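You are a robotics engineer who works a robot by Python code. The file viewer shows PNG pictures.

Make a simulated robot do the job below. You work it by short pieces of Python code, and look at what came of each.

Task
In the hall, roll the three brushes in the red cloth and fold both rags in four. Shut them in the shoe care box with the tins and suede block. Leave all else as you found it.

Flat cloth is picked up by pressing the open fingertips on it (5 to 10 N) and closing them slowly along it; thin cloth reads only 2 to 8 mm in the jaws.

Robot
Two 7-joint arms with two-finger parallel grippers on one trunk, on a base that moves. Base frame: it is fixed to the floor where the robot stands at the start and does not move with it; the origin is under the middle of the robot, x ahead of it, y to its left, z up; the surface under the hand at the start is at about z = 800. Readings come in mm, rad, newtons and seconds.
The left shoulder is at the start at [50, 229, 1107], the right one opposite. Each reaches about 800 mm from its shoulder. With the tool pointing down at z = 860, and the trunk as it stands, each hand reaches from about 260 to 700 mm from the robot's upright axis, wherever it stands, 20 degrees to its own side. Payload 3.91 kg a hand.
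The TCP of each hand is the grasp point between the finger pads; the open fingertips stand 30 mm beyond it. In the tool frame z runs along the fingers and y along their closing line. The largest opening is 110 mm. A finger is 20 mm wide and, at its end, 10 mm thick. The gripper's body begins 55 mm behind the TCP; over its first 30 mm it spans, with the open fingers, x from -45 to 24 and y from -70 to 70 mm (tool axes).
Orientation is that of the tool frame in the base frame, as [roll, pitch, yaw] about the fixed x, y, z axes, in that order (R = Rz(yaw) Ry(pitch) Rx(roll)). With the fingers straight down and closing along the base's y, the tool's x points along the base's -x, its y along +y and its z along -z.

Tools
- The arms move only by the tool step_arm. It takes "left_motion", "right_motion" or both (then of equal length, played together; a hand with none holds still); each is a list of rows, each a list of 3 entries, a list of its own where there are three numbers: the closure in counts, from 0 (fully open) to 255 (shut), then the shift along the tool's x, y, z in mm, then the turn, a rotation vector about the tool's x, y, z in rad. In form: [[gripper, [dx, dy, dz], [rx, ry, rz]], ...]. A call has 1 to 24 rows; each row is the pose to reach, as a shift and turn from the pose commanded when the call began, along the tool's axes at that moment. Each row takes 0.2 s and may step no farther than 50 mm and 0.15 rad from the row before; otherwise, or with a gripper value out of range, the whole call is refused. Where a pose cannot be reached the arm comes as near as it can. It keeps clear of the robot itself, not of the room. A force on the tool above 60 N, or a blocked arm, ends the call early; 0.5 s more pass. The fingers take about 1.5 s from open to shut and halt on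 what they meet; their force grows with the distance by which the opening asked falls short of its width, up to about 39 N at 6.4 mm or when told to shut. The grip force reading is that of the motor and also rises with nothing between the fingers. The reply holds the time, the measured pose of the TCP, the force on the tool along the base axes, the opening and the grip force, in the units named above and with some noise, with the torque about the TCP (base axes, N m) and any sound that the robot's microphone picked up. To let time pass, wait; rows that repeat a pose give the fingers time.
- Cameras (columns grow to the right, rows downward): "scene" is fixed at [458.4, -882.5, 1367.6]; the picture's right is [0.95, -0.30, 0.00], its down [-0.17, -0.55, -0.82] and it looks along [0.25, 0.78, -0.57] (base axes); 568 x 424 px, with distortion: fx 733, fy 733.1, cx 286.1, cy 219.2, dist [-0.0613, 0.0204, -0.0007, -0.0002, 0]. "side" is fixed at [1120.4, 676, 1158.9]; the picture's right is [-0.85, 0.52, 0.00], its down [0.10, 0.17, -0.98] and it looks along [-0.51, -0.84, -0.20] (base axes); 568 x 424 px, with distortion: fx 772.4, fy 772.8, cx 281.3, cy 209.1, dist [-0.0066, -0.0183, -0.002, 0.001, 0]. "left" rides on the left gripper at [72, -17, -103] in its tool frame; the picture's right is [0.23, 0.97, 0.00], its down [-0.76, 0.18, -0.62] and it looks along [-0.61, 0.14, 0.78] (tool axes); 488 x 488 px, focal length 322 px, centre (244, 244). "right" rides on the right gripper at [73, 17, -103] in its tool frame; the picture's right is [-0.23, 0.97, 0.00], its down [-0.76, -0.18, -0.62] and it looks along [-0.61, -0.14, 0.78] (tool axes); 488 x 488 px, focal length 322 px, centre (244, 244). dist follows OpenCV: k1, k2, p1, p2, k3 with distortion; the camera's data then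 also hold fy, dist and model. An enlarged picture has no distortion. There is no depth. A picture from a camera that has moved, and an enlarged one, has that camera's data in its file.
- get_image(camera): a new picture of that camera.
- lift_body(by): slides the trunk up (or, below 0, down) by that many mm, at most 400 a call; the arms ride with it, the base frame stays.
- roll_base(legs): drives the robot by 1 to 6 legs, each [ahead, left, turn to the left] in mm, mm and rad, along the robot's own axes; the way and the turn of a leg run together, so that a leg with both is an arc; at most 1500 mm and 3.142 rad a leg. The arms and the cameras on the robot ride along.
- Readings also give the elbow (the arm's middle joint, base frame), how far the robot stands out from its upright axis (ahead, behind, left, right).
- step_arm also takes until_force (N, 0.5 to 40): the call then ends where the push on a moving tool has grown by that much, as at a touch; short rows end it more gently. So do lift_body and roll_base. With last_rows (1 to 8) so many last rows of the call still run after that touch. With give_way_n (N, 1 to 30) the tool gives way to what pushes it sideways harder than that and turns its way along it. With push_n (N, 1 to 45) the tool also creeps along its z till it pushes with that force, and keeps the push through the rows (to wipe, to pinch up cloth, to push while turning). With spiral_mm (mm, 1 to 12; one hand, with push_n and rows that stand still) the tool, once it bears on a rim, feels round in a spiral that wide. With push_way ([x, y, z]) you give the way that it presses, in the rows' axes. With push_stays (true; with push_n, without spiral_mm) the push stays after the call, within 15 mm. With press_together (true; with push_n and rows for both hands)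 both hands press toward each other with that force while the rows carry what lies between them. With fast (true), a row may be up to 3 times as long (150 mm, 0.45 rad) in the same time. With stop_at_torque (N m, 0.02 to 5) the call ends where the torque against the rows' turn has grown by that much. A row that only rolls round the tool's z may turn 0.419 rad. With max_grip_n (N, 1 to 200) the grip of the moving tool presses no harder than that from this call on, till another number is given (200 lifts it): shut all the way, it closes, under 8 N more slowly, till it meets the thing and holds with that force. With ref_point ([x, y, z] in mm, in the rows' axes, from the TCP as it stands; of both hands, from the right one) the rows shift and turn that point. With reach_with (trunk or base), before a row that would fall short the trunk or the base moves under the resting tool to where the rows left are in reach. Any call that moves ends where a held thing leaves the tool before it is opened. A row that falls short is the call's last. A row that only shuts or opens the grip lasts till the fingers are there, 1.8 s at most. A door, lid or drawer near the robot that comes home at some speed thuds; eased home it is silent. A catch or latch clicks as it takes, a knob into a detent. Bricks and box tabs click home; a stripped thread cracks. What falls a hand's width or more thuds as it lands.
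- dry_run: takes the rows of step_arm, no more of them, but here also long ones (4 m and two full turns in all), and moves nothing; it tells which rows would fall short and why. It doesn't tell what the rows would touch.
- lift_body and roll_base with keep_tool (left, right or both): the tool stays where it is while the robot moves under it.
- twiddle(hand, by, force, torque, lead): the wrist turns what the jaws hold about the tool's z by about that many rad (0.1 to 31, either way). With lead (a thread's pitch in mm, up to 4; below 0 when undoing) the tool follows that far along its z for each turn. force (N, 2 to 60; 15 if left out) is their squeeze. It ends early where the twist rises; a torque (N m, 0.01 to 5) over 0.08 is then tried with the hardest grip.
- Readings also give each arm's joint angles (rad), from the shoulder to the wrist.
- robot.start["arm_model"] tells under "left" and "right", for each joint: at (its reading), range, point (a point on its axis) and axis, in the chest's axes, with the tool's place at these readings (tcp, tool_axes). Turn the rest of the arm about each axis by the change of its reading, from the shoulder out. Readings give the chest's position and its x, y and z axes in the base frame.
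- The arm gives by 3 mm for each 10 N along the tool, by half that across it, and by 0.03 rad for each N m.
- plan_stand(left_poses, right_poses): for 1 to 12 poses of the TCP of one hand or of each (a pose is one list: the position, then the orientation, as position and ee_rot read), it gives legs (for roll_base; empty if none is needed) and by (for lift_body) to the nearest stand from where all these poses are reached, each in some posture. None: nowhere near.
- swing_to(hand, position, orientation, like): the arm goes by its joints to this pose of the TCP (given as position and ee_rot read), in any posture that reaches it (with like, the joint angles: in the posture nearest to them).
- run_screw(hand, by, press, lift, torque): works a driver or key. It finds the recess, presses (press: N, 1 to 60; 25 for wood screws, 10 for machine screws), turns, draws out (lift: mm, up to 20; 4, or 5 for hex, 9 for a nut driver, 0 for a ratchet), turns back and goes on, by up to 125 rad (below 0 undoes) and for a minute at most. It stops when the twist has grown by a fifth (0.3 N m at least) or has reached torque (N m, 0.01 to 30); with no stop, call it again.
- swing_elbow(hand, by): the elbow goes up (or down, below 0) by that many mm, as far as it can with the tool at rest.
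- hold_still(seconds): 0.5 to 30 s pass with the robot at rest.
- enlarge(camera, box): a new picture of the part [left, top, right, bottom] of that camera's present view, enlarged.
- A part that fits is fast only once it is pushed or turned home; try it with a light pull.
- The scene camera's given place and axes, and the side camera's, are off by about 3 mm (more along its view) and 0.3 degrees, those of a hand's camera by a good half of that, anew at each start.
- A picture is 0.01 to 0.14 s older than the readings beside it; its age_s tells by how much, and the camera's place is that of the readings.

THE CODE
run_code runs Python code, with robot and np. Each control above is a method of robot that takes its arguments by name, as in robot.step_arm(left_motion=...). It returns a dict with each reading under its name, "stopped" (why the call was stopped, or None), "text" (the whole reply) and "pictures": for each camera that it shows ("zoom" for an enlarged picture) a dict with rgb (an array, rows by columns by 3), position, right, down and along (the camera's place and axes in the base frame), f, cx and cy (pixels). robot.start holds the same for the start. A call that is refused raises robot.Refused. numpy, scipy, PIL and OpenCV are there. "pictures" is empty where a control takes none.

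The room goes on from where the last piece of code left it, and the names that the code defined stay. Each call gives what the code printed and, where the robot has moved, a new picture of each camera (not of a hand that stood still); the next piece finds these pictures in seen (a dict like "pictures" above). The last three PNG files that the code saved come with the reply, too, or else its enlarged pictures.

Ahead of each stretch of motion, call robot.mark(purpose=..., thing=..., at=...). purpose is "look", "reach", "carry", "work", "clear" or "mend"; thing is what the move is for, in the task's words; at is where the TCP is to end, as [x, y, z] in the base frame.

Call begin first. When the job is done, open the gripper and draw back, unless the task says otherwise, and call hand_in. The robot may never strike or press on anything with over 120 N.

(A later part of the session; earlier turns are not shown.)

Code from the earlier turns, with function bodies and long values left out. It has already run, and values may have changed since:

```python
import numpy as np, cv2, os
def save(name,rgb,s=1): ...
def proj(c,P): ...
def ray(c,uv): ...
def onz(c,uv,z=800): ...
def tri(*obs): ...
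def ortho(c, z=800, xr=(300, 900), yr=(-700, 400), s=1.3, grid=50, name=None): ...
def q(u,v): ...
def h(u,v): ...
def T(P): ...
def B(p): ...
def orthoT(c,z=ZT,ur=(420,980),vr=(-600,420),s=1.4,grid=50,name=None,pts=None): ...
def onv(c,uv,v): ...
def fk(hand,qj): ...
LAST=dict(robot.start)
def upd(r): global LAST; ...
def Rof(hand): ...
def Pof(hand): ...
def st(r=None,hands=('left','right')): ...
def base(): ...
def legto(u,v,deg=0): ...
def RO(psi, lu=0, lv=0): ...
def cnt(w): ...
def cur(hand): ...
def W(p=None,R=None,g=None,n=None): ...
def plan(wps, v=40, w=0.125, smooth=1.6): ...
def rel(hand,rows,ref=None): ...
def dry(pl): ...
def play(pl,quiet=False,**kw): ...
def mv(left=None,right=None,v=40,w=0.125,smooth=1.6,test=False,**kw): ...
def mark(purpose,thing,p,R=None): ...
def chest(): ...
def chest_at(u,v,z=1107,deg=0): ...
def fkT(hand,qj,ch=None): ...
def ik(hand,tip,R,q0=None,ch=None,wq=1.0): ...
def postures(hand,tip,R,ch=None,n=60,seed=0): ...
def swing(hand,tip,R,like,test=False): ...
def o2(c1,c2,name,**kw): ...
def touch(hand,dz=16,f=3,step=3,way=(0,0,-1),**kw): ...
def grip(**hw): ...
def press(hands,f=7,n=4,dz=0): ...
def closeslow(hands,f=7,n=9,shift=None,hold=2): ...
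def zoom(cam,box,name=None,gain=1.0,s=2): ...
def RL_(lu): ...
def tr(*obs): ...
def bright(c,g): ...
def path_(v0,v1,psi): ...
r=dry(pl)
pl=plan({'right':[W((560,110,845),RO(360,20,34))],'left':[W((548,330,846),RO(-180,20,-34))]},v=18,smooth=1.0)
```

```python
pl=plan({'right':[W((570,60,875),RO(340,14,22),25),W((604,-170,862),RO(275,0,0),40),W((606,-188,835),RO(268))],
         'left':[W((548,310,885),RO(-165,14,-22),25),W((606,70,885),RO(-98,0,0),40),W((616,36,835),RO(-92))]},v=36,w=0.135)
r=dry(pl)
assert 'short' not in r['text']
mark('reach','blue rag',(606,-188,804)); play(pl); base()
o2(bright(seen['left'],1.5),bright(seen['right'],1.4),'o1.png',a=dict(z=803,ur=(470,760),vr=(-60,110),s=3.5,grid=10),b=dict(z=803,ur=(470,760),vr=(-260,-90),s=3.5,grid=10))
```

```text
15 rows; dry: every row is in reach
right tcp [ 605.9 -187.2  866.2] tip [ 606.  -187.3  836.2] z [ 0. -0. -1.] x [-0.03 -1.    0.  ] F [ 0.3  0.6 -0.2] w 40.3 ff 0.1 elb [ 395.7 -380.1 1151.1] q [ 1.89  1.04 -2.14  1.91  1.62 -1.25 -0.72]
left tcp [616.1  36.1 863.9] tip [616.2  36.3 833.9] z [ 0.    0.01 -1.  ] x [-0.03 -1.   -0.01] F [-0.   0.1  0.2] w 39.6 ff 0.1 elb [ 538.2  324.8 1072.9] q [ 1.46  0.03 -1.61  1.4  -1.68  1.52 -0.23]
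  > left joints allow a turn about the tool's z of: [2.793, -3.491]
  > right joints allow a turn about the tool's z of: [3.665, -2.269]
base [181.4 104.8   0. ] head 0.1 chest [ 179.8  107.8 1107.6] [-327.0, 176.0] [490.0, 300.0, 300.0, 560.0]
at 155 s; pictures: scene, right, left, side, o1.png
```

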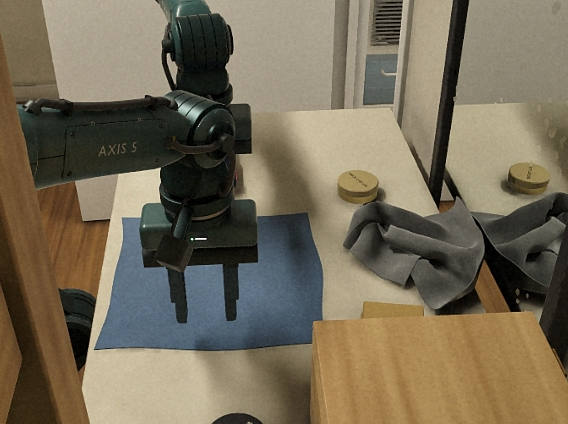

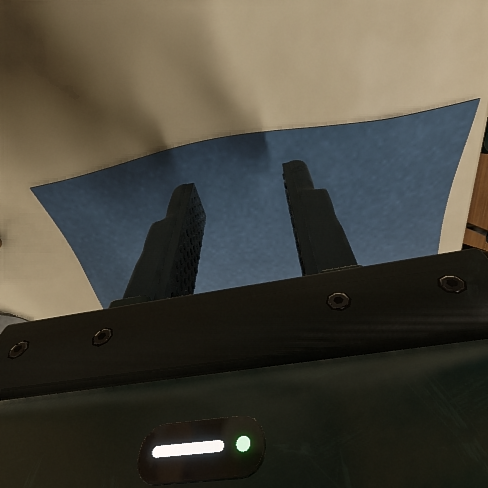

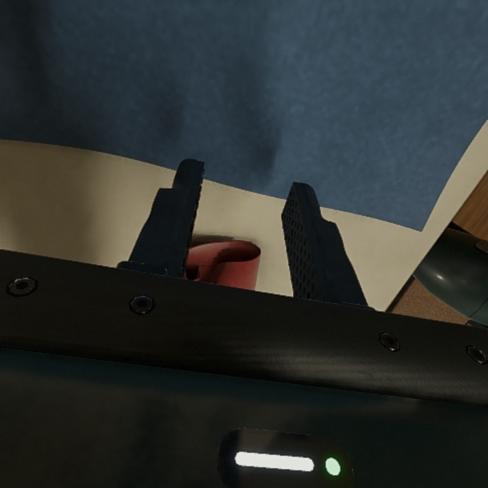

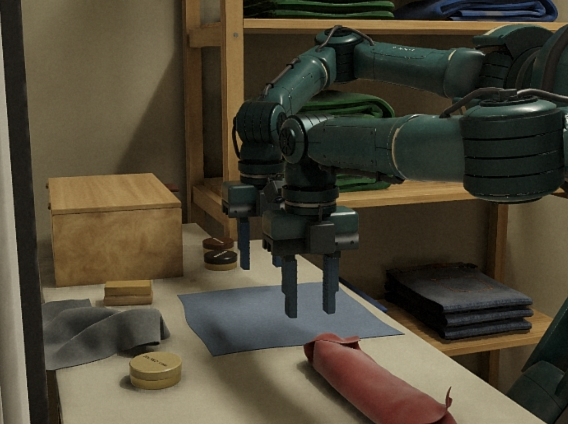

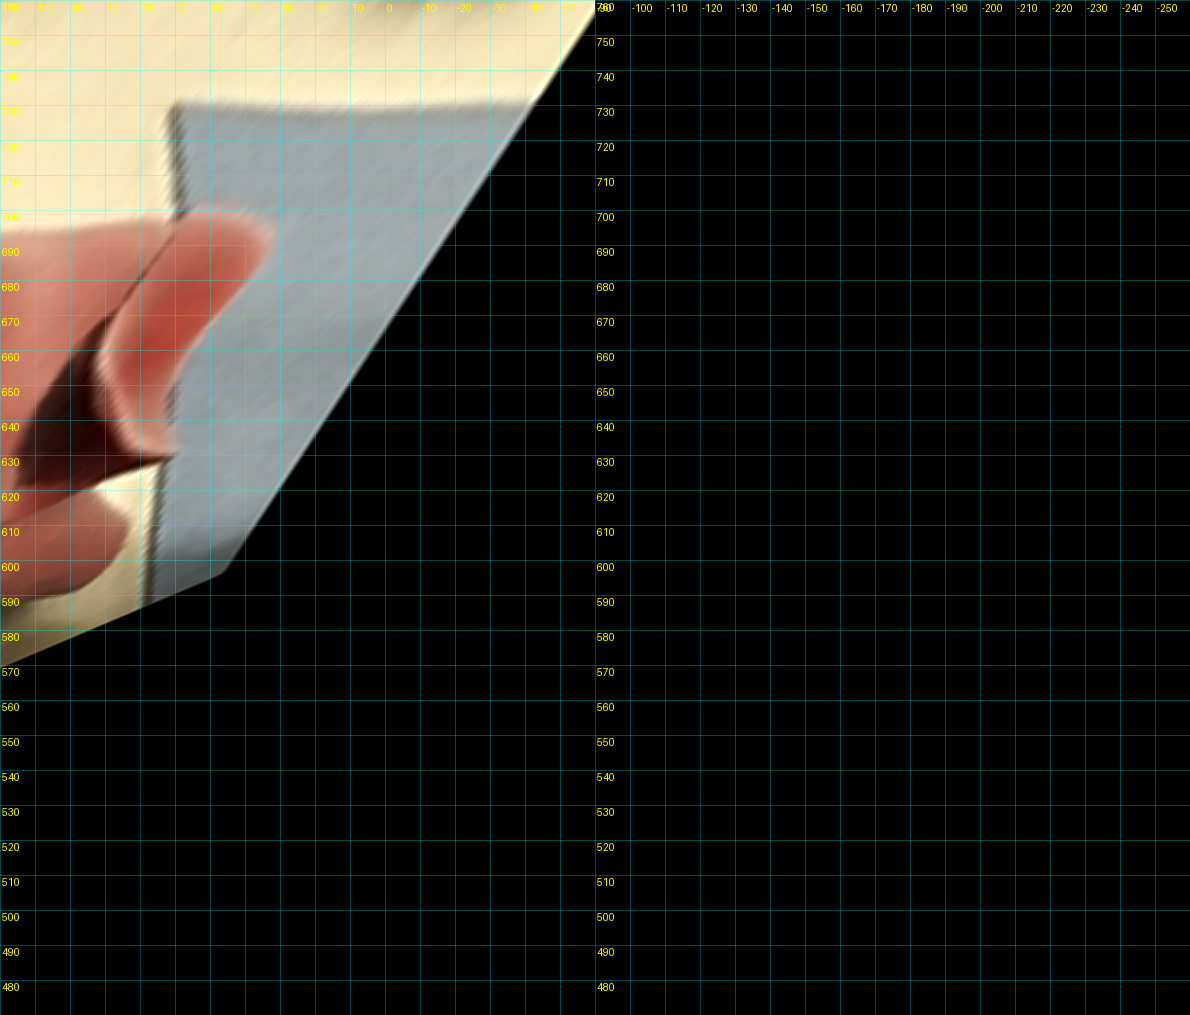

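```python
print(T(onz(seen['right'],(31,187),802)),T(onz(seen['right'],(479,98),802)),T(onz(seen['left'],(423,231),802)))
for c in ['scene','left','right']:
    save(seen[c]['rgb'],c+'_now.png') if False else None
import os
print(os.getcwd())
```

```text
[ 729.4 -203.3  802. ] [ 487.4 -188.8  802. ] [494.9  60.2 802. ]
/workdir/runs/start0
at 155 s; pictures: none, as the robot has not moved
```

```python
o2(seen['left'],seen['right'],'a.png',a=dict(ur=(440,800),vr=(-260,120),s=2),b=dict(ur=(440,800),vr=(-260,120),s=2))
orthoT(seen['scene'],802,(440,980),(-700,400),1.2,50,'b.png')
```

```text
at 155 s; pictures: a.png, b.png
```

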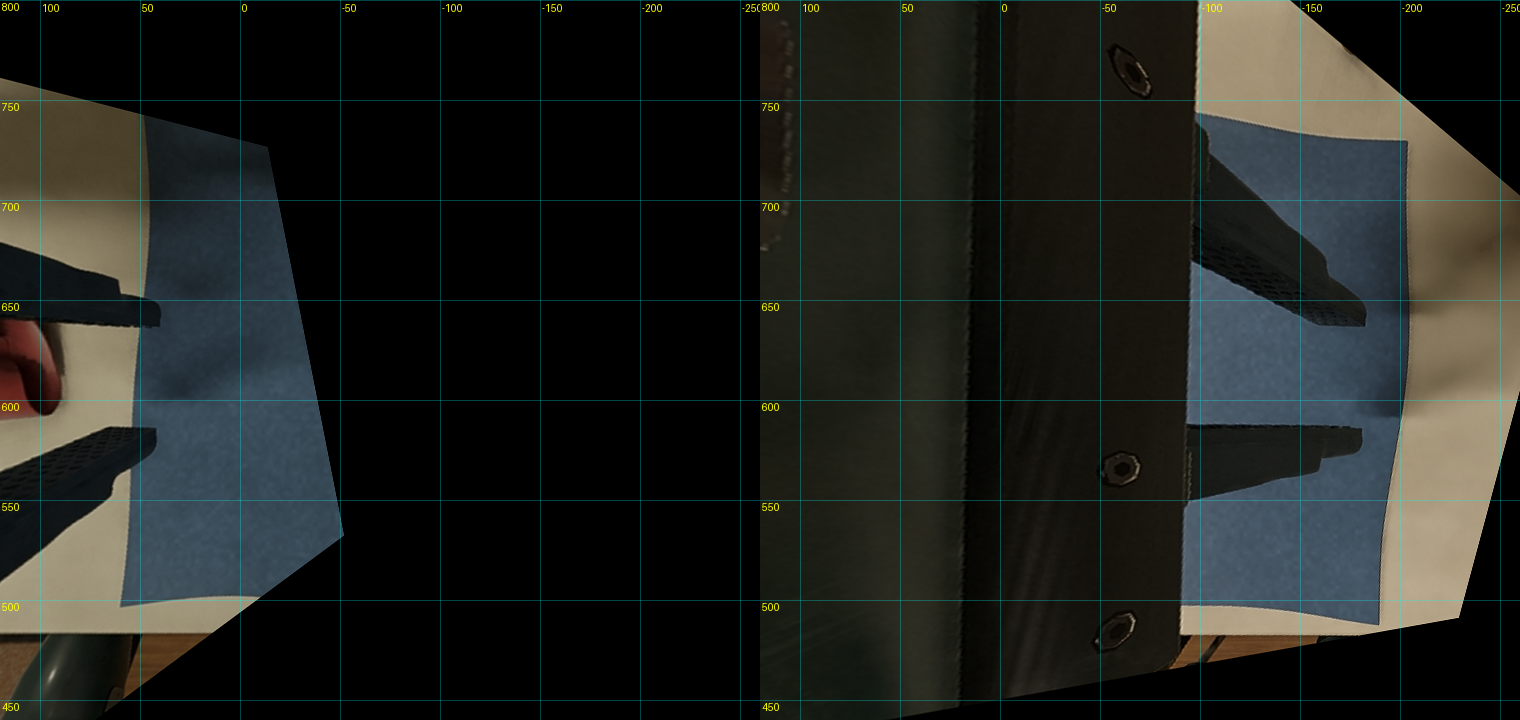

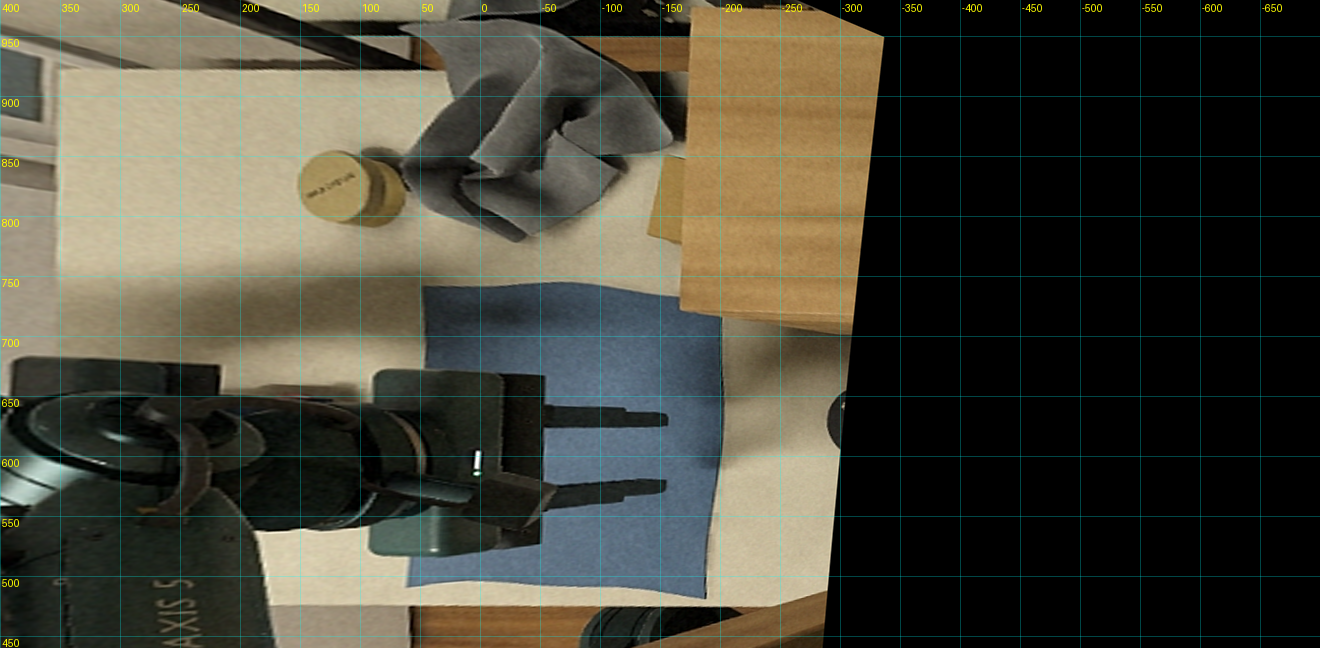

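```python
for hd,tip,psi in (('left',(606,37,815),-92),('right',(595,-187,815),268)):
    for lu in (25,50):
        print(hd,lu,[np.round(x,2) for x in ik(hd,np.array(tip,float),RO(psi,lu))])
mark('reach','blue rag',(619,37,802))
mv(left=[W((619,37,806),RO(-92.5),40)],right=[W((608,-187,806),RO(267.5),40)],v=25)
press(['left','right'],7,4)
mark('work','blue rag',(619,37,802))
closeslow(['left','right'],7,9)
```

```text
left 25 [array([ 1.45,  0.05, -1.75,  1.75, -2.16,  1.49,  0.17]), np.float64(0.01), array([ 537.94,  332.06, 1065.92])]
left 50 [array([ 1.41, -0.04, -1.95,  1.87, -2.63,  1.67,  0.46]), np.float64(0.01), array([ 533.99,  305.43, 1051.08])]
right 25 [array([ 1.77,  1.28, -2.16,  2.26,  0.93, -1.03, -0.35]), np.float64(0.01), array([ 333.72, -413.65, 1117.83])]
right 50 [array([ 1.51,  1.39, -2.2 ,  2.41,  0.02, -0.98,  0.13]), np.float64(0.02), array([ 299.25, -423.49, 1091.65])]
left tcp [619.4  37.5 836.3] tip [619.5  37.4 806.3] z [ 0. -0. -1.] x [-0.04 -1.    0.  ] F [ 0.  -0.1  0.4] w 39.6 ff 0.1 elb [ 536.   325.5 1057.9] q [ 1.42  0.03 -1.64  1.37 -1.71  1.47 -0.26]
right tcp [ 608.2 -187.1  836.3] tip [ 607.9 -187.2  806.3] z [-0.01 -0.   -1.  ] x [-0.04 -1.    0.  ] F [0.1 0.  0.1] w 40.3 ff 0.0 elb [ 404.7 -375.1 1140.1] q [ 1.81  1.01 -2.15  1.87  1.59 -1.19 -0.71]
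  > left joints allow a turn about the tool's z of: [2.618, -3.316]
  > right joints allow a turn about the tool's z of: [3.665, -2.269]
left tcp [619.5  37.4 831.2] tip [619.7  37.3 801.2] z [ 0.01 -0.   -1.  ] x [-0.04 -1.    0.  ] F [-0.   0.5  8.4] w 39.6 ff 0.1 elb [ 536.4  324.7 1056. ] q [ 1.41  0.03 -1.64  1.37 -1.72  1.46 -0.26]
right tcp [ 608.5 -187.1  831.6] tip [ 608.4 -187.2  801.6] z [-0. -0. -1.] x [-0.04 -1.    0.  ] F [-1.7 -1.4  8.3] w 40.1 ff 0.1 elb [ 406.9 -374.7 1138.1] q [ 1.8   1.01 -2.15  1.86  1.58 -1.18 -0.71]
  > left joints allow a turn about the tool's z of: [2.618, -3.316]
  > right joints allow a turn about the tool's z of: [3.665, -2.269]
left tcp [620.1  37.  831.3] tip [620.1  36.9 801.3] z [ 0.   -0.01 -1.  ] x [-0.04 -1.    0.  ] F [-0.1  0.7  7.9] w 2.4 ff 38.6 elb [ 536.4  323.5 1054.8] q [ 1.4   0.02 -1.64  1.36 -1.72  1.46 -0.27]
right tcp [ 608.7 -186.9  831.6] tip [ 608.7 -186.9  801.6] z [-0.  0. -1.] x [-0.05 -1.   -0.  ] F [-1.1  0.5  7.2] w 2.4 ff 39.0 elb [ 404.9 -376.  1136. ] q [ 1.79  1.01 -2.14  1.87  1.58 -1.17 -0.71]
  > left joints allow a turn about the tool's z of: [2.618, -3.316]
  > right joints allow a turn about the tool's z of: [3.665, -2.269]
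at 161 s; pictures: scene, right, left, side
```

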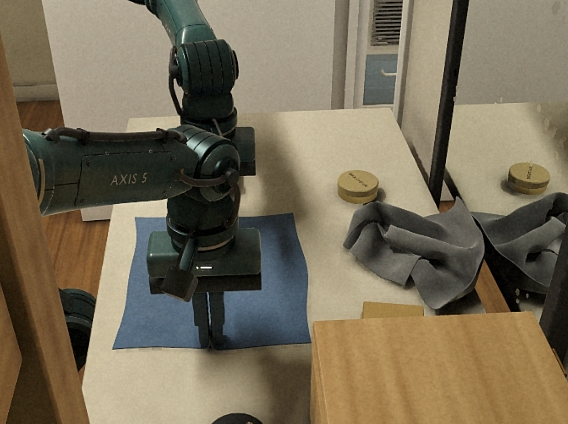

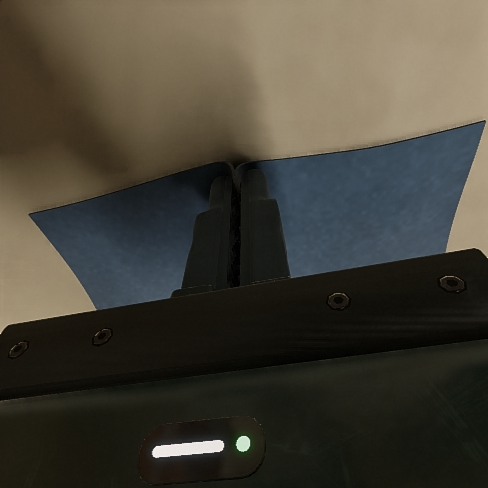

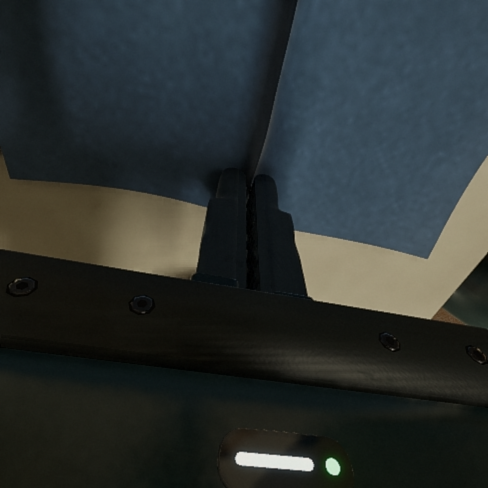

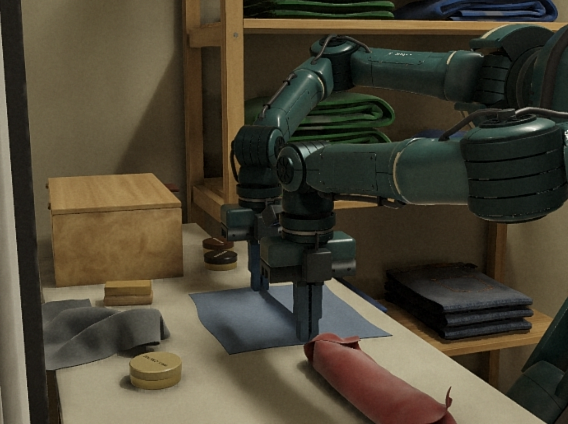

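```python
print(T(onz(seen['right'],(29,213),802)),T(onz(seen['right'],(485,121),802)))
print(T(onz(seen['left'],(8,178),802)),T(onz(seen['left'],(428,258),802)))
e=np.array([np.cos(np.radians(-2.5)),np.sin(np.radians(-2.5)),0])
pL0=np.array([620,37,0.]); pR0=np.array([608.6,-187,0.])
def both(seq):
    return dict(left=[W(pL0+e*du+[0,0,z],RO(-92.5,lu),g,n) for du,z,lu,g,n in seq],right=[W(pR0+e*du+[0,0,z],RO(267.5,lu),g,n) for du,z,lu,g,n in seq])
seq=[(10,845,0,0,None),(50,900,5,0,None),(105,930,15,0,None)]
mv(**both(seq),v=35,test=True)
seq2=seq+[(100,905,20,0,None),(70,870,30,0,None),(30,838,42,0,None),(-10,816,50,0,None)]
mv(**both(seq2),v=35,test=True)
```

```text
[ 711.9 -203.8  802. ] [ 506.5 -191.4  802. ]
[725.8  50.2 802. ] [512.6  59.2 802. ]
7 rows; dry: every row is in reach
12 rows; dry: every row is in reach
at 161 s; pictures: scene, side
```

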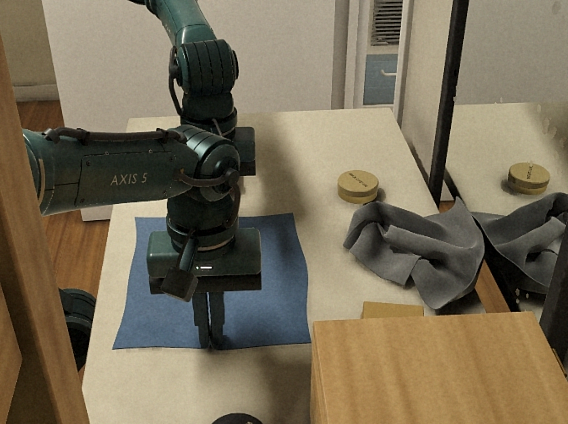

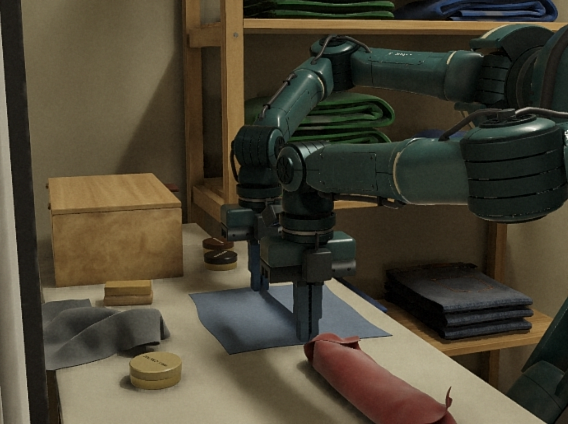

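```python
mark('work','blue rag',(720,33,928))
seq=[(10,845,0,0,None),(48,897,3,0,None),(100,928,8,0,None)]
mv(**both(seq),v=25)
zoom('side',[150,200,400,387],'a.png',1.5)
```

```text
left tcp [715.3  32.9 954.3] tip [719.5  33.  924.6] z [ 0.14  0.   -0.99] x [-0.04 -1.   -0.01] F [ 0.  -0.2 -0.1] w 2.4 ff 39.1 elb [ 537.1  291.1 1126. ] q [ 1.63 -0.08 -1.54  1.02 -1.66  1.56 -0.51]
right tcp [ 704.7 -191.6  954.4] tip [ 708.8 -191.6  924.7] z [ 0.14 -0.   -0.99] x [-0.04 -1.   -0.  ] F [ 0.1 -0.1 -0.1] w 2.4 ff 38.9 elb [ 426.5 -352.2 1175. ] q [ 1.94  0.89 -1.98  1.59  1.71 -1.34 -0.88]
  > left joints allow a turn about the tool's z of: [2.443, -3.491]
  > right joints allow a turn about the tool's z of: [4.014, -2.094]
at 164 s; pictures: scene, right, left, side, a.png
```

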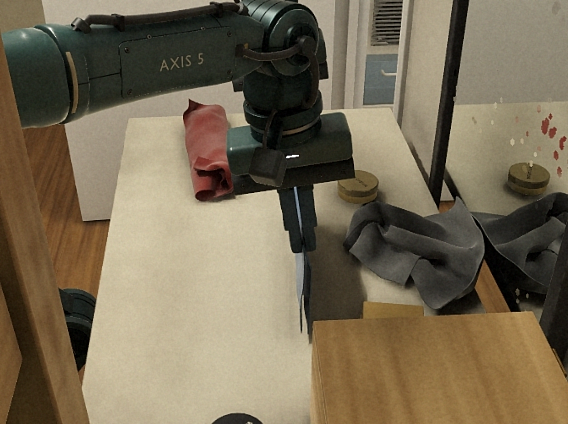

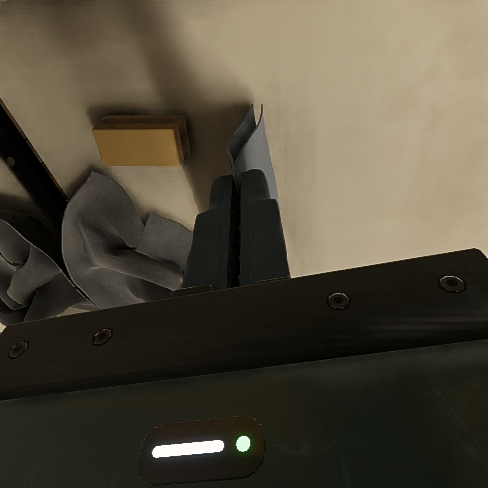

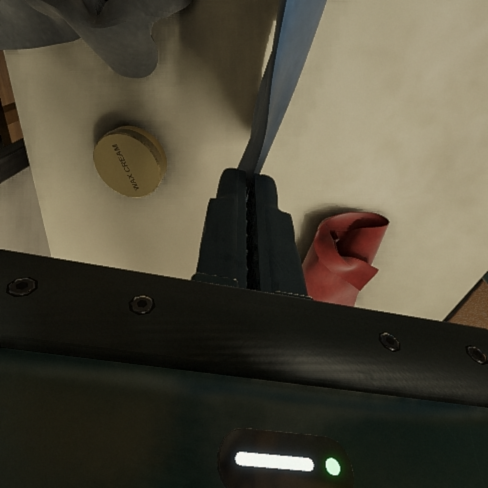

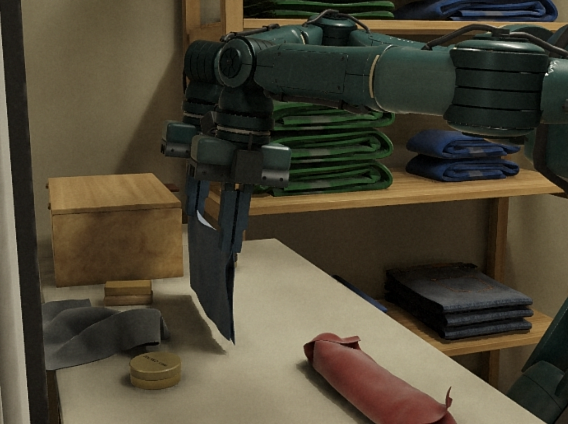

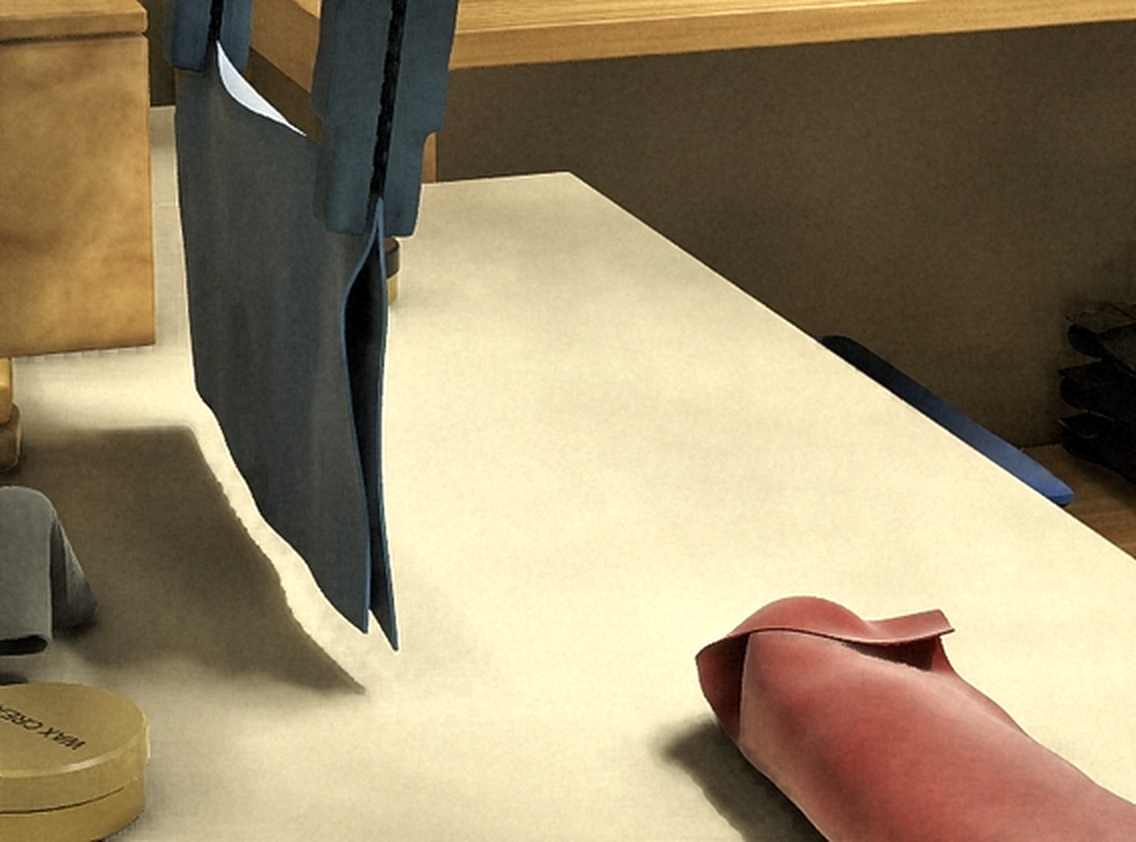

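```python
mark('work','blue rag',(602,38,818),RO(-92.5,50))
seq=[(92,900,16,0,None),(62,866,28,0,None),(22,836,40,0,None),(-18,818,50,0,None)]
mv(**both(seq),v=22,w=0.08)
mark('clear','blue rag',(545,40,870),RO(-92.5,45))
grip(left=14,right=14)
seq=[(-42,824,50,14,None),(-70,860,45,20,None)]
mv(**both(seq),v=20)
zoom('side',[150,230,400,417],'a.png',1.2)
```

```text
left tcp [578.6  37.6 837.7] tip [601.6  37.6 818.4] z [ 0.77  0.   -0.64] x [-0.03 -1.   -0.03] F [ 0.1 -0.5 -0.1] w 2.4 ff 38.7 elb [ 536.2  295.8 1075.2] q [ 1.5  -0.07 -2.    1.89 -2.55  1.64  0.53]
right tcp [ 566.6 -185.4  836.7] tip [ 589.6 -185.4  817.4] z [ 0.77 -0.   -0.64] x [-0.03 -1.   -0.03] F [0.4 0.1 0. ] w 2.4 ff 38.6 elb [ 295.7 -424.9 1091. ] q [ 1.53  1.4  -2.22  2.43  0.02 -0.99  0.13]
  > left joints allow a turn about the tool's z of: [3.84, -2.793]
  > right joints allow a turn about the tool's z of: [2.967, -3.142]
left tcp [578.9  37.5 837.7] tip [601.8  37.5 818.4] z [ 0.77  0.   -0.64] x [-0.03 -1.   -0.03] F [ 0.1 -0.3  0. ] w 14.4 ff 0.1 elb [ 536.2  295.8 1075.2] q [ 1.5  -0.07 -2.    1.89 -2.55  1.64  0.53]
right tcp [ 566.7 -185.4  836.8] tip [ 589.7 -185.4  817.5] z [ 0.77 -0.   -0.64] x [-0.03 -1.   -0.03] F [ 0.2 -0.1  0. ] w 14.4 ff 0.0 elb [ 295.7 -424.9 1091. ] q [ 1.53  1.4  -2.22  2.43  0.02 -0.99  0.13]
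  > left joints allow a turn about the tool's z of: [3.84, -2.793]
  > right joints allow a turn about the tool's z of: [2.967, -3.142]
left tcp [549.   39.5 852.1] tip [571.6  39.5 832.4] z [ 0.75  0.   -0.66] x [-0.03 -1.   -0.03] F [-0.1 -0.2  0.1] w 14.4 ff 0.1 elb [ 536.   287.5 1084.9] q [ 1.53 -0.1  -1.98  1.98 -2.48  1.72  0.59]
right tcp [ 544.1 -185.4  847.1] tip [ 566.9 -185.4  827.6] z [ 0.76  0.   -0.65] x [-0.03 -1.   -0.03] F [ 0.3 -0.1 -0.1] w 14.4 ff 0.1 elb [ 271.9 -428.9 1092. ] q [ 1.53  1.48 -2.22  2.51  0.02 -1.01  0.09]
  > right hand out of reach, approached as far as the arm can: row 3 (row 3: joint 4 at its end (1 is at the shoulder); short by 8.0 mm and 0.0 rad)
  > left joints allow a turn about the tool's z of: [2.269, -2.793]
  > right joints allow a turn about the tool's z of: [2.967, -3.142]
at 169 s; pictures: scene, right, left, side, a.png
```

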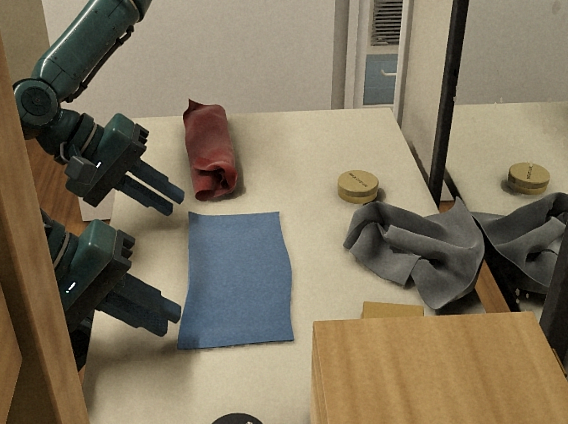

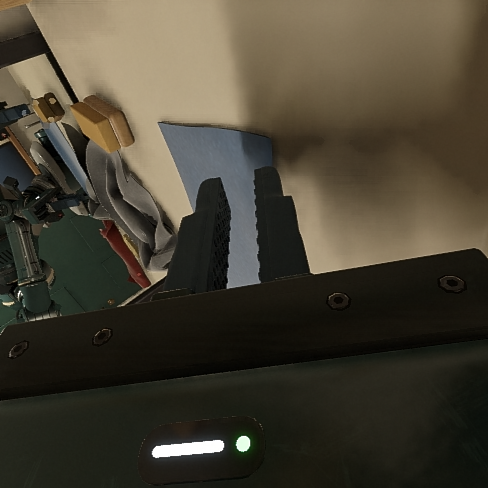

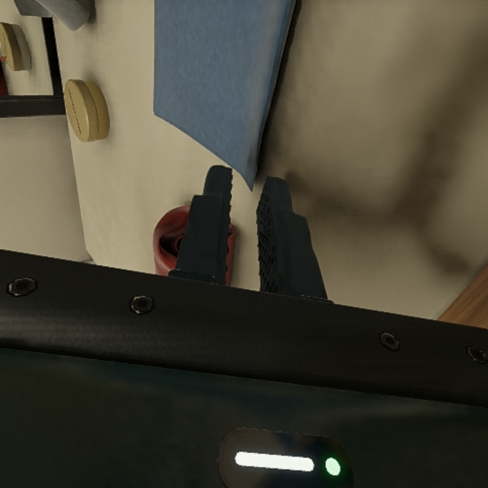

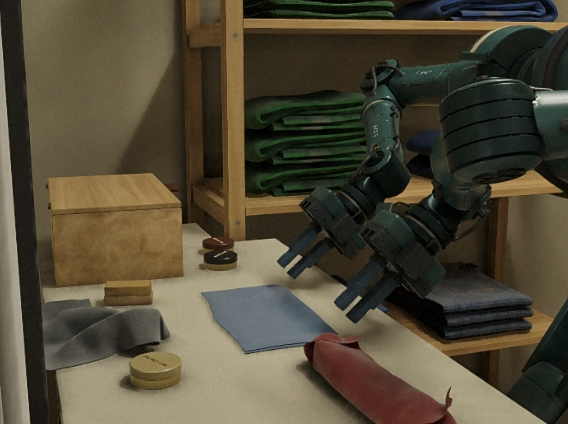

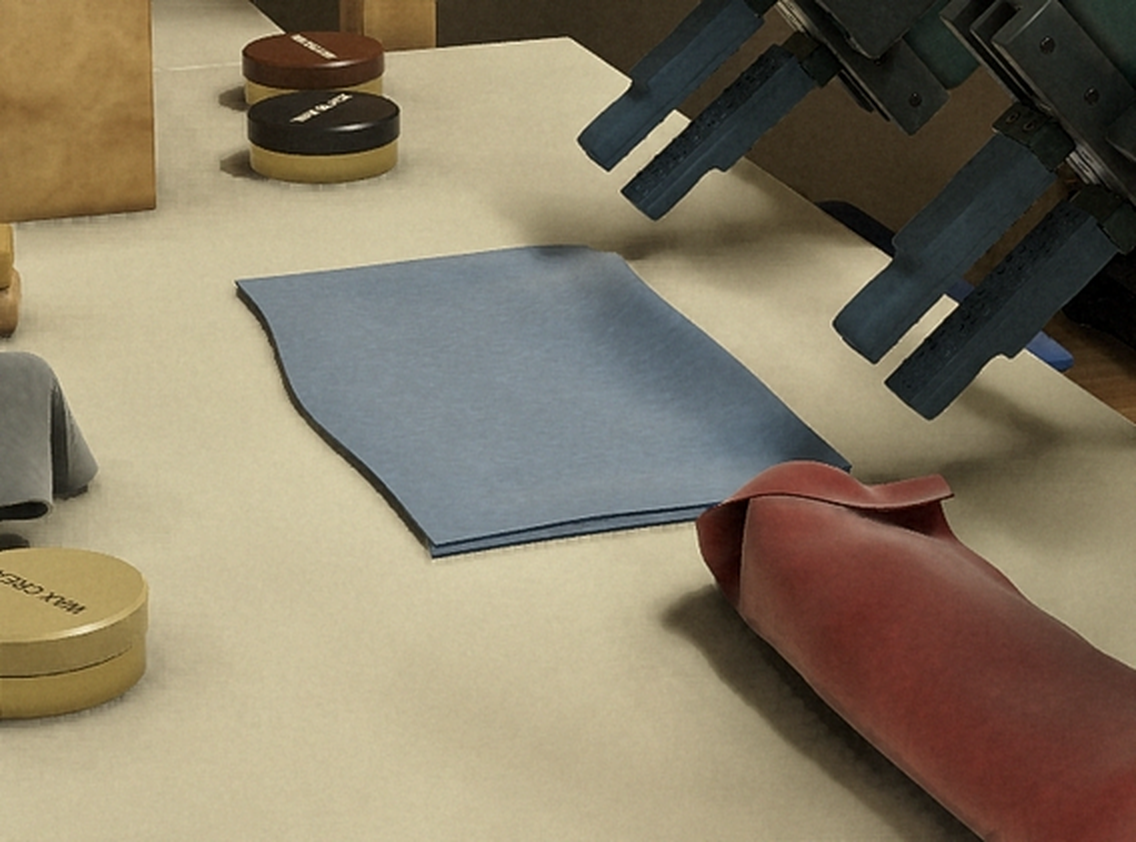

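```python
base(); st()
def lidp(a,v=-482,r=225,H=(903,918),off=4):
    a=np.radians(a); return np.array([H[0]-r*np.cos(a)+off*np.sin(a),v,H[1]+r*np.sin(a)+off*np.cos(a)])
for cu,cv,cz in ((250,40,1107),(250,40,1200),(250,0,1150)):
    ch=chest_at(cu,cv,cz); print('chest',cu,cv,cz)
    P=postures('right',lidp(0),RO(180,20),ch,n=30)
    for qj,el in P[::max(1,len(P)//8)]: print('   ',qj.round(2),el.round())
    q=np.array(LAST['right_joint angles'])
    for tip,R in [((630,-400,1000),RO(200,25))]+[(lidp(a),RO(180,lu)) for a,lu in ((0,20),(30,25),(60,30),(90,35),(104,38))]+[((780,-600,930),RO(180,0,-10)),((780,-560,825),RO(180,0,-40)),((650,-70,803),RO(180))]:
        q,e_,el=ik('right',np.array(tip,float),R,q,ch); pts=fkT('right',q,ch)[2]; print(np.round(tip),q.round(2),round(e_,1),'elb',el.round(),'wr',pts[5].round())
zoom('side',[30,150,230,300],'a.png',1.3)
zoom('scene',[290,300,568,424],'b.png',1.0)
```

```text
base [181.5 104.8   0. ] head 0.1 chest [ 179.7  107.7 1105.7] [-327.0, 176.0] [420.0, 300.0, 300.0, 600.0]
left tcp [549.   39.5 852.1] tip [571.6  39.5 832.4] z [ 0.75  0.   -0.66] x [-0.03 -1.   -0.03] F [-0.1 -0.2  0.1] w 14.4 ff 0.1 elb [ 536.   287.5 1084.9] q [ 1.53 -0.1  -1.98  1.98 -2.48  1.72  0.59]
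right tcp [ 544.1 -185.4  847.1] tip [ 566.9 -185.4  827.6] z [ 0.76  0.   -0.65] x [-0.03 -1.   -0.03] F [ 0.3 -0.1 -0.1] w 14.4 ff 0.1 elb [ 271.9 -428.9 1092. ] q [ 1.53  1.48 -2.22  2.51  0.02 -1.01  0.09]
chest 250 40 1107
    [ 0.11  1.19  0.31  1.75  1.21 -1.69  0.05] [ 331. -479. 1000.]
    [-0.89  1.51  0.99  1.75  1.51 -1.33  0.13] [ 304. -499. 1096.]
    [ 1.54 -0.08  1.48  1.75 -1.21 -1.69 -1.63] [ 611. -183. 1100.]
    [ 0.88  1.64 -0.85  1.75  1.58 -1.24  0.13] [ 303. -499. 1122.]
    [ 0.51  1.69 -0.53  1.75  1.62 -1.19  0.13] [ 303. -498. 1138.]
    [-0.2   2.28 -0.41  1.75  2.4  -0.6  -0.22] [ 358. -429. 1295.]
    [ 1.22 -0.    1.17  1.75  2.26  1.99  1.69] [ 594. -206. 1009.]
    [-0.31  2.43 -0.48  1.75 -0.38  0.51  2.65] [ 385. -399. 1319.]
    [2.67 0.5  2.53 1.75 0.33 0.5  2.1 ] [ 435. -346. 1338.]
[ 630 -400 1000] [ 2.06  1.73 -1.68  2.13  1.54 -1.53  0.05] 0.0 elb [ 274. -498. 1091.] wr [ 537. -400. 1199.]
[ 678. -482.  922.] [ 1.92  1.63 -1.84  1.75  1.52 -1.31  0.13] 0.0 elb [ 304. -500. 1103.] wr [ 603. -482. 1129.]
[ 710. -482. 1034.] [ 2.07  1.5  -1.7   1.62  1.57 -1.51  0.12] 0.0 elb [ 337. -497. 1125.] wr [ 617. -482. 1233.]
[ 794. -482. 1115.] [ 2.11  1.2  -1.66  1.23  1.6  -1.5   0.03] 0.0 elb [ 414. -470. 1173.] wr [ 684. -482. 1305.]
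[ 907. -482. 1143.] [ 2.    0.73 -1.61  0.46  1.65 -1.38 -0.28] 0.0 elb [ 522. -382. 1208.] wr [ 781. -482. 1323.]
[ 961. -482. 1135.] [ 1.93  0.54 -1.56  0.13  1.68 -1.26 -0.43] 19.3 elb [ 558. -332. 1205.] wr [ 807. -471. 1299.]
[ 780 -600  930] [ 1.66  0.69 -1.72  0.05  1.53 -1.53 -0.63] 1.5 elb [ 552. -370. 1126.] wr [ 781. -563. 1147.]
[ 780 -560  825] [ 1.51  0.95 -1.88  1.08  1.01 -1.39  0.3 ] 0.0 elb [ 495. -430. 1089.] wr [ 780. -419.  994.]
[650 -70 803] [ 1.42  0.62 -1.67  1.94  1.39 -1.44  1.33] 0.0 elb [ 560. -354. 1065.] wr [ 650.  -70. 1023.]
chest 250 40 1200
    [ 0.28  0.56  0.56  1.72  0.54 -1.92 -0.4 ] [ 387. -362.  957.]
    [ 0.05  0.91  0.36  1.72  0.95 -1.65 -0.09] [ 327. -438. 1016.]
    [ 1.36 -0.09  1.59  1.72 -1.01 -1.59 -1.64] [ 604. -181. 1134.]
    [ 0.78  1.61 -1.03  1.72  1.5  -0.98  0.15] [ 312. -499. 1203.]
    [ 0.61  1.61 -0.87  1.72  1.51 -0.97  0.15] [ 312. -499. 1205.]
    [ 0.32  1.63 -0.59  1.72  1.53 -0.95  0.15] [ 314. -499. 1211.]
    [-0.71  2.55 -0.53  1.73 -2.47 -0.34 -1.39] [ 477. -371. 1379.]
    [0.88 0.02 1.13 1.72 2.63 1.94 1.87] [ 545. -212. 1010.]
    [ 0.    1.68 -0.33  1.73 -1.57  0.89 -2.98] [ 319. -498. 1227.]
    [1.84 0.04 2.06 1.72 1.74 1.11 1.32] [ 601. -218. 1273.]
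    [2.36 0.5  2.55 1.72 0.97 0.43 1.53] [ 501. -347. 1377.]
[ 630 -400 1000] [ 1.9   1.8  -1.85  2.18  1.36 -1.24  0.06] 0.0 elb [ 253. -495. 1178.] wr [ 537. -400. 1199.]
[ 678. -482.  922.] [ 1.78  1.6  -2.    1.72  1.48 -1.01  0.15] 0.0 elb [ 310. -499. 1194.] wr [ 603. -482. 1129.]
[ 710. -482. 1034.] [ 1.94  1.58 -1.83  1.7   1.53 -1.24  0.13] 0.0 elb [ 319. -499. 1202.] wr [ 617. -482. 1233.]
[ 794. -482. 1115.] [ 1.99  1.31 -1.77  1.39  1.6  -1.27  0.08] 0.0 elb [ 391. -484. 1237.] wr [ 684. -482. 1305.]
[ 907. -482. 1143.] [ 1.88  0.93 -1.7   0.81  1.7  -1.18 -0.13] 0.0 elb [ 493. -426. 1259.] wr [ 781. -482. 1323.]
[ 961. -482. 1135.] [ 1.78  0.58 -1.61  0.15  1.8  -1.15 -0.46] 0.4 elb [ 565. -341. 1255.] wr [ 826. -482. 1309.]
[ 780 -600  930] [ 1.5   0.78 -1.8   0.26  1.67 -1.36 -0.51] 0.0 elb [ 533. -393. 1178.] wr [ 780. -562. 1147.]
[ 780 -560  825] [ 1.36  0.81 -2.02  0.86  1.1  -1.16  0.38] 0.0 elb [ 520. -401. 1144.] wr [ 780. -419.  994.]
[650 -70 803] [ 1.29  0.57 -1.81  1.8   1.24 -1.26  1.31] 0.0 elb [ 560. -340. 1121.] wr [ 650.  -70. 1023.]
chest 250 0 1150
    [ 0.27  0.71  0.42  1.87  0.75 -1.99 -0.12] [ 379. -436.  933.]
    [ 1.43 -0.22  1.51  1.87 -1.1  -1.66 -1.61] [ 604. -182. 1110.]
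    [ 0.85  1.62 -0.94  1.87  1.48 -1.14  0.29] [ 309. -539. 1158.]
    [ 0.64  1.63 -0.75  1.87  1.49 -1.12  0.29] [ 309. -539. 1162.]
    [ 1.05 -0.12  1.13  1.87  2.39  1.99  1.78] [ 573. -210. 1003.]
    [ 0.03  1.13  0.26  1.87 -1.99  1.61 -2.98] [ 323. -512. 1023.]
    [ 1.02  1.61 -1.11  1.87 -1.67  1.15 -2.86] [ 309. -539. 1155.]
    [-0.45  2.5  -0.45  1.87 -0.21  0.3   2.58] [ 422. -421. 1361.]
[ 630 -400 1000] [ 1.98  1.72 -1.76  2.26  1.44 -1.4   0.2 ] 0.0 elb [ 278. -539. 1136.] wr [ 537. -400. 1199.]
[ 678. -482.  922.] [ 1.85  1.61 -1.91  1.87  1.45 -1.18  0.28] 0.0 elb [ 308. -540. 1145.] wr [ 603. -482. 1129.]
[ 710. -482. 1034.] [ 2.01  1.53 -1.76  1.78  1.53 -1.39  0.26] 0.0 elb [ 331. -538. 1160.] wr [ 617. -482. 1233.]
[ 794. -482. 1115.] [ 2.06  1.25 -1.7   1.44  1.58 -1.4   0.19] 0.0 elb [ 404. -517. 1202.] wr [ 684. -482. 1305.]
[ 907. -482. 1143.] [ 1.96  0.89 -1.66  0.87  1.63 -1.28 -0.02] 0.0 elb [ 497. -456. 1228.] wr [ 781. -482. 1323.]
[ 961. -482. 1135.] [ 1.87  0.64 -1.61  0.42  1.69 -1.2  -0.23] 0.0 elb [ 549. -398. 1227.] wr [ 826. -482. 1309.]
[ 780 -600  930] [ 1.68  0.96 -1.85  0.73  1.58 -1.45 -0.22] 0.0 elb [ 494. -471. 1166.] wr [ 780. -562. 1147.]
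[ 780 -560  825] [ 1.51  0.87 -2.04  1.11  1.07 -1.33  0.46] 0.0 elb [ 513. -454. 1128.] wr [ 780. -419.  994.]
[650 -70 803] [ 1.39  0.47 -1.77  1.83  1.34 -1.34  1.39] 0.0 elb [ 579. -353. 1095.] wr [ 650.  -70. 1023.]
at 169 s; pictures: a.png, b.png
```

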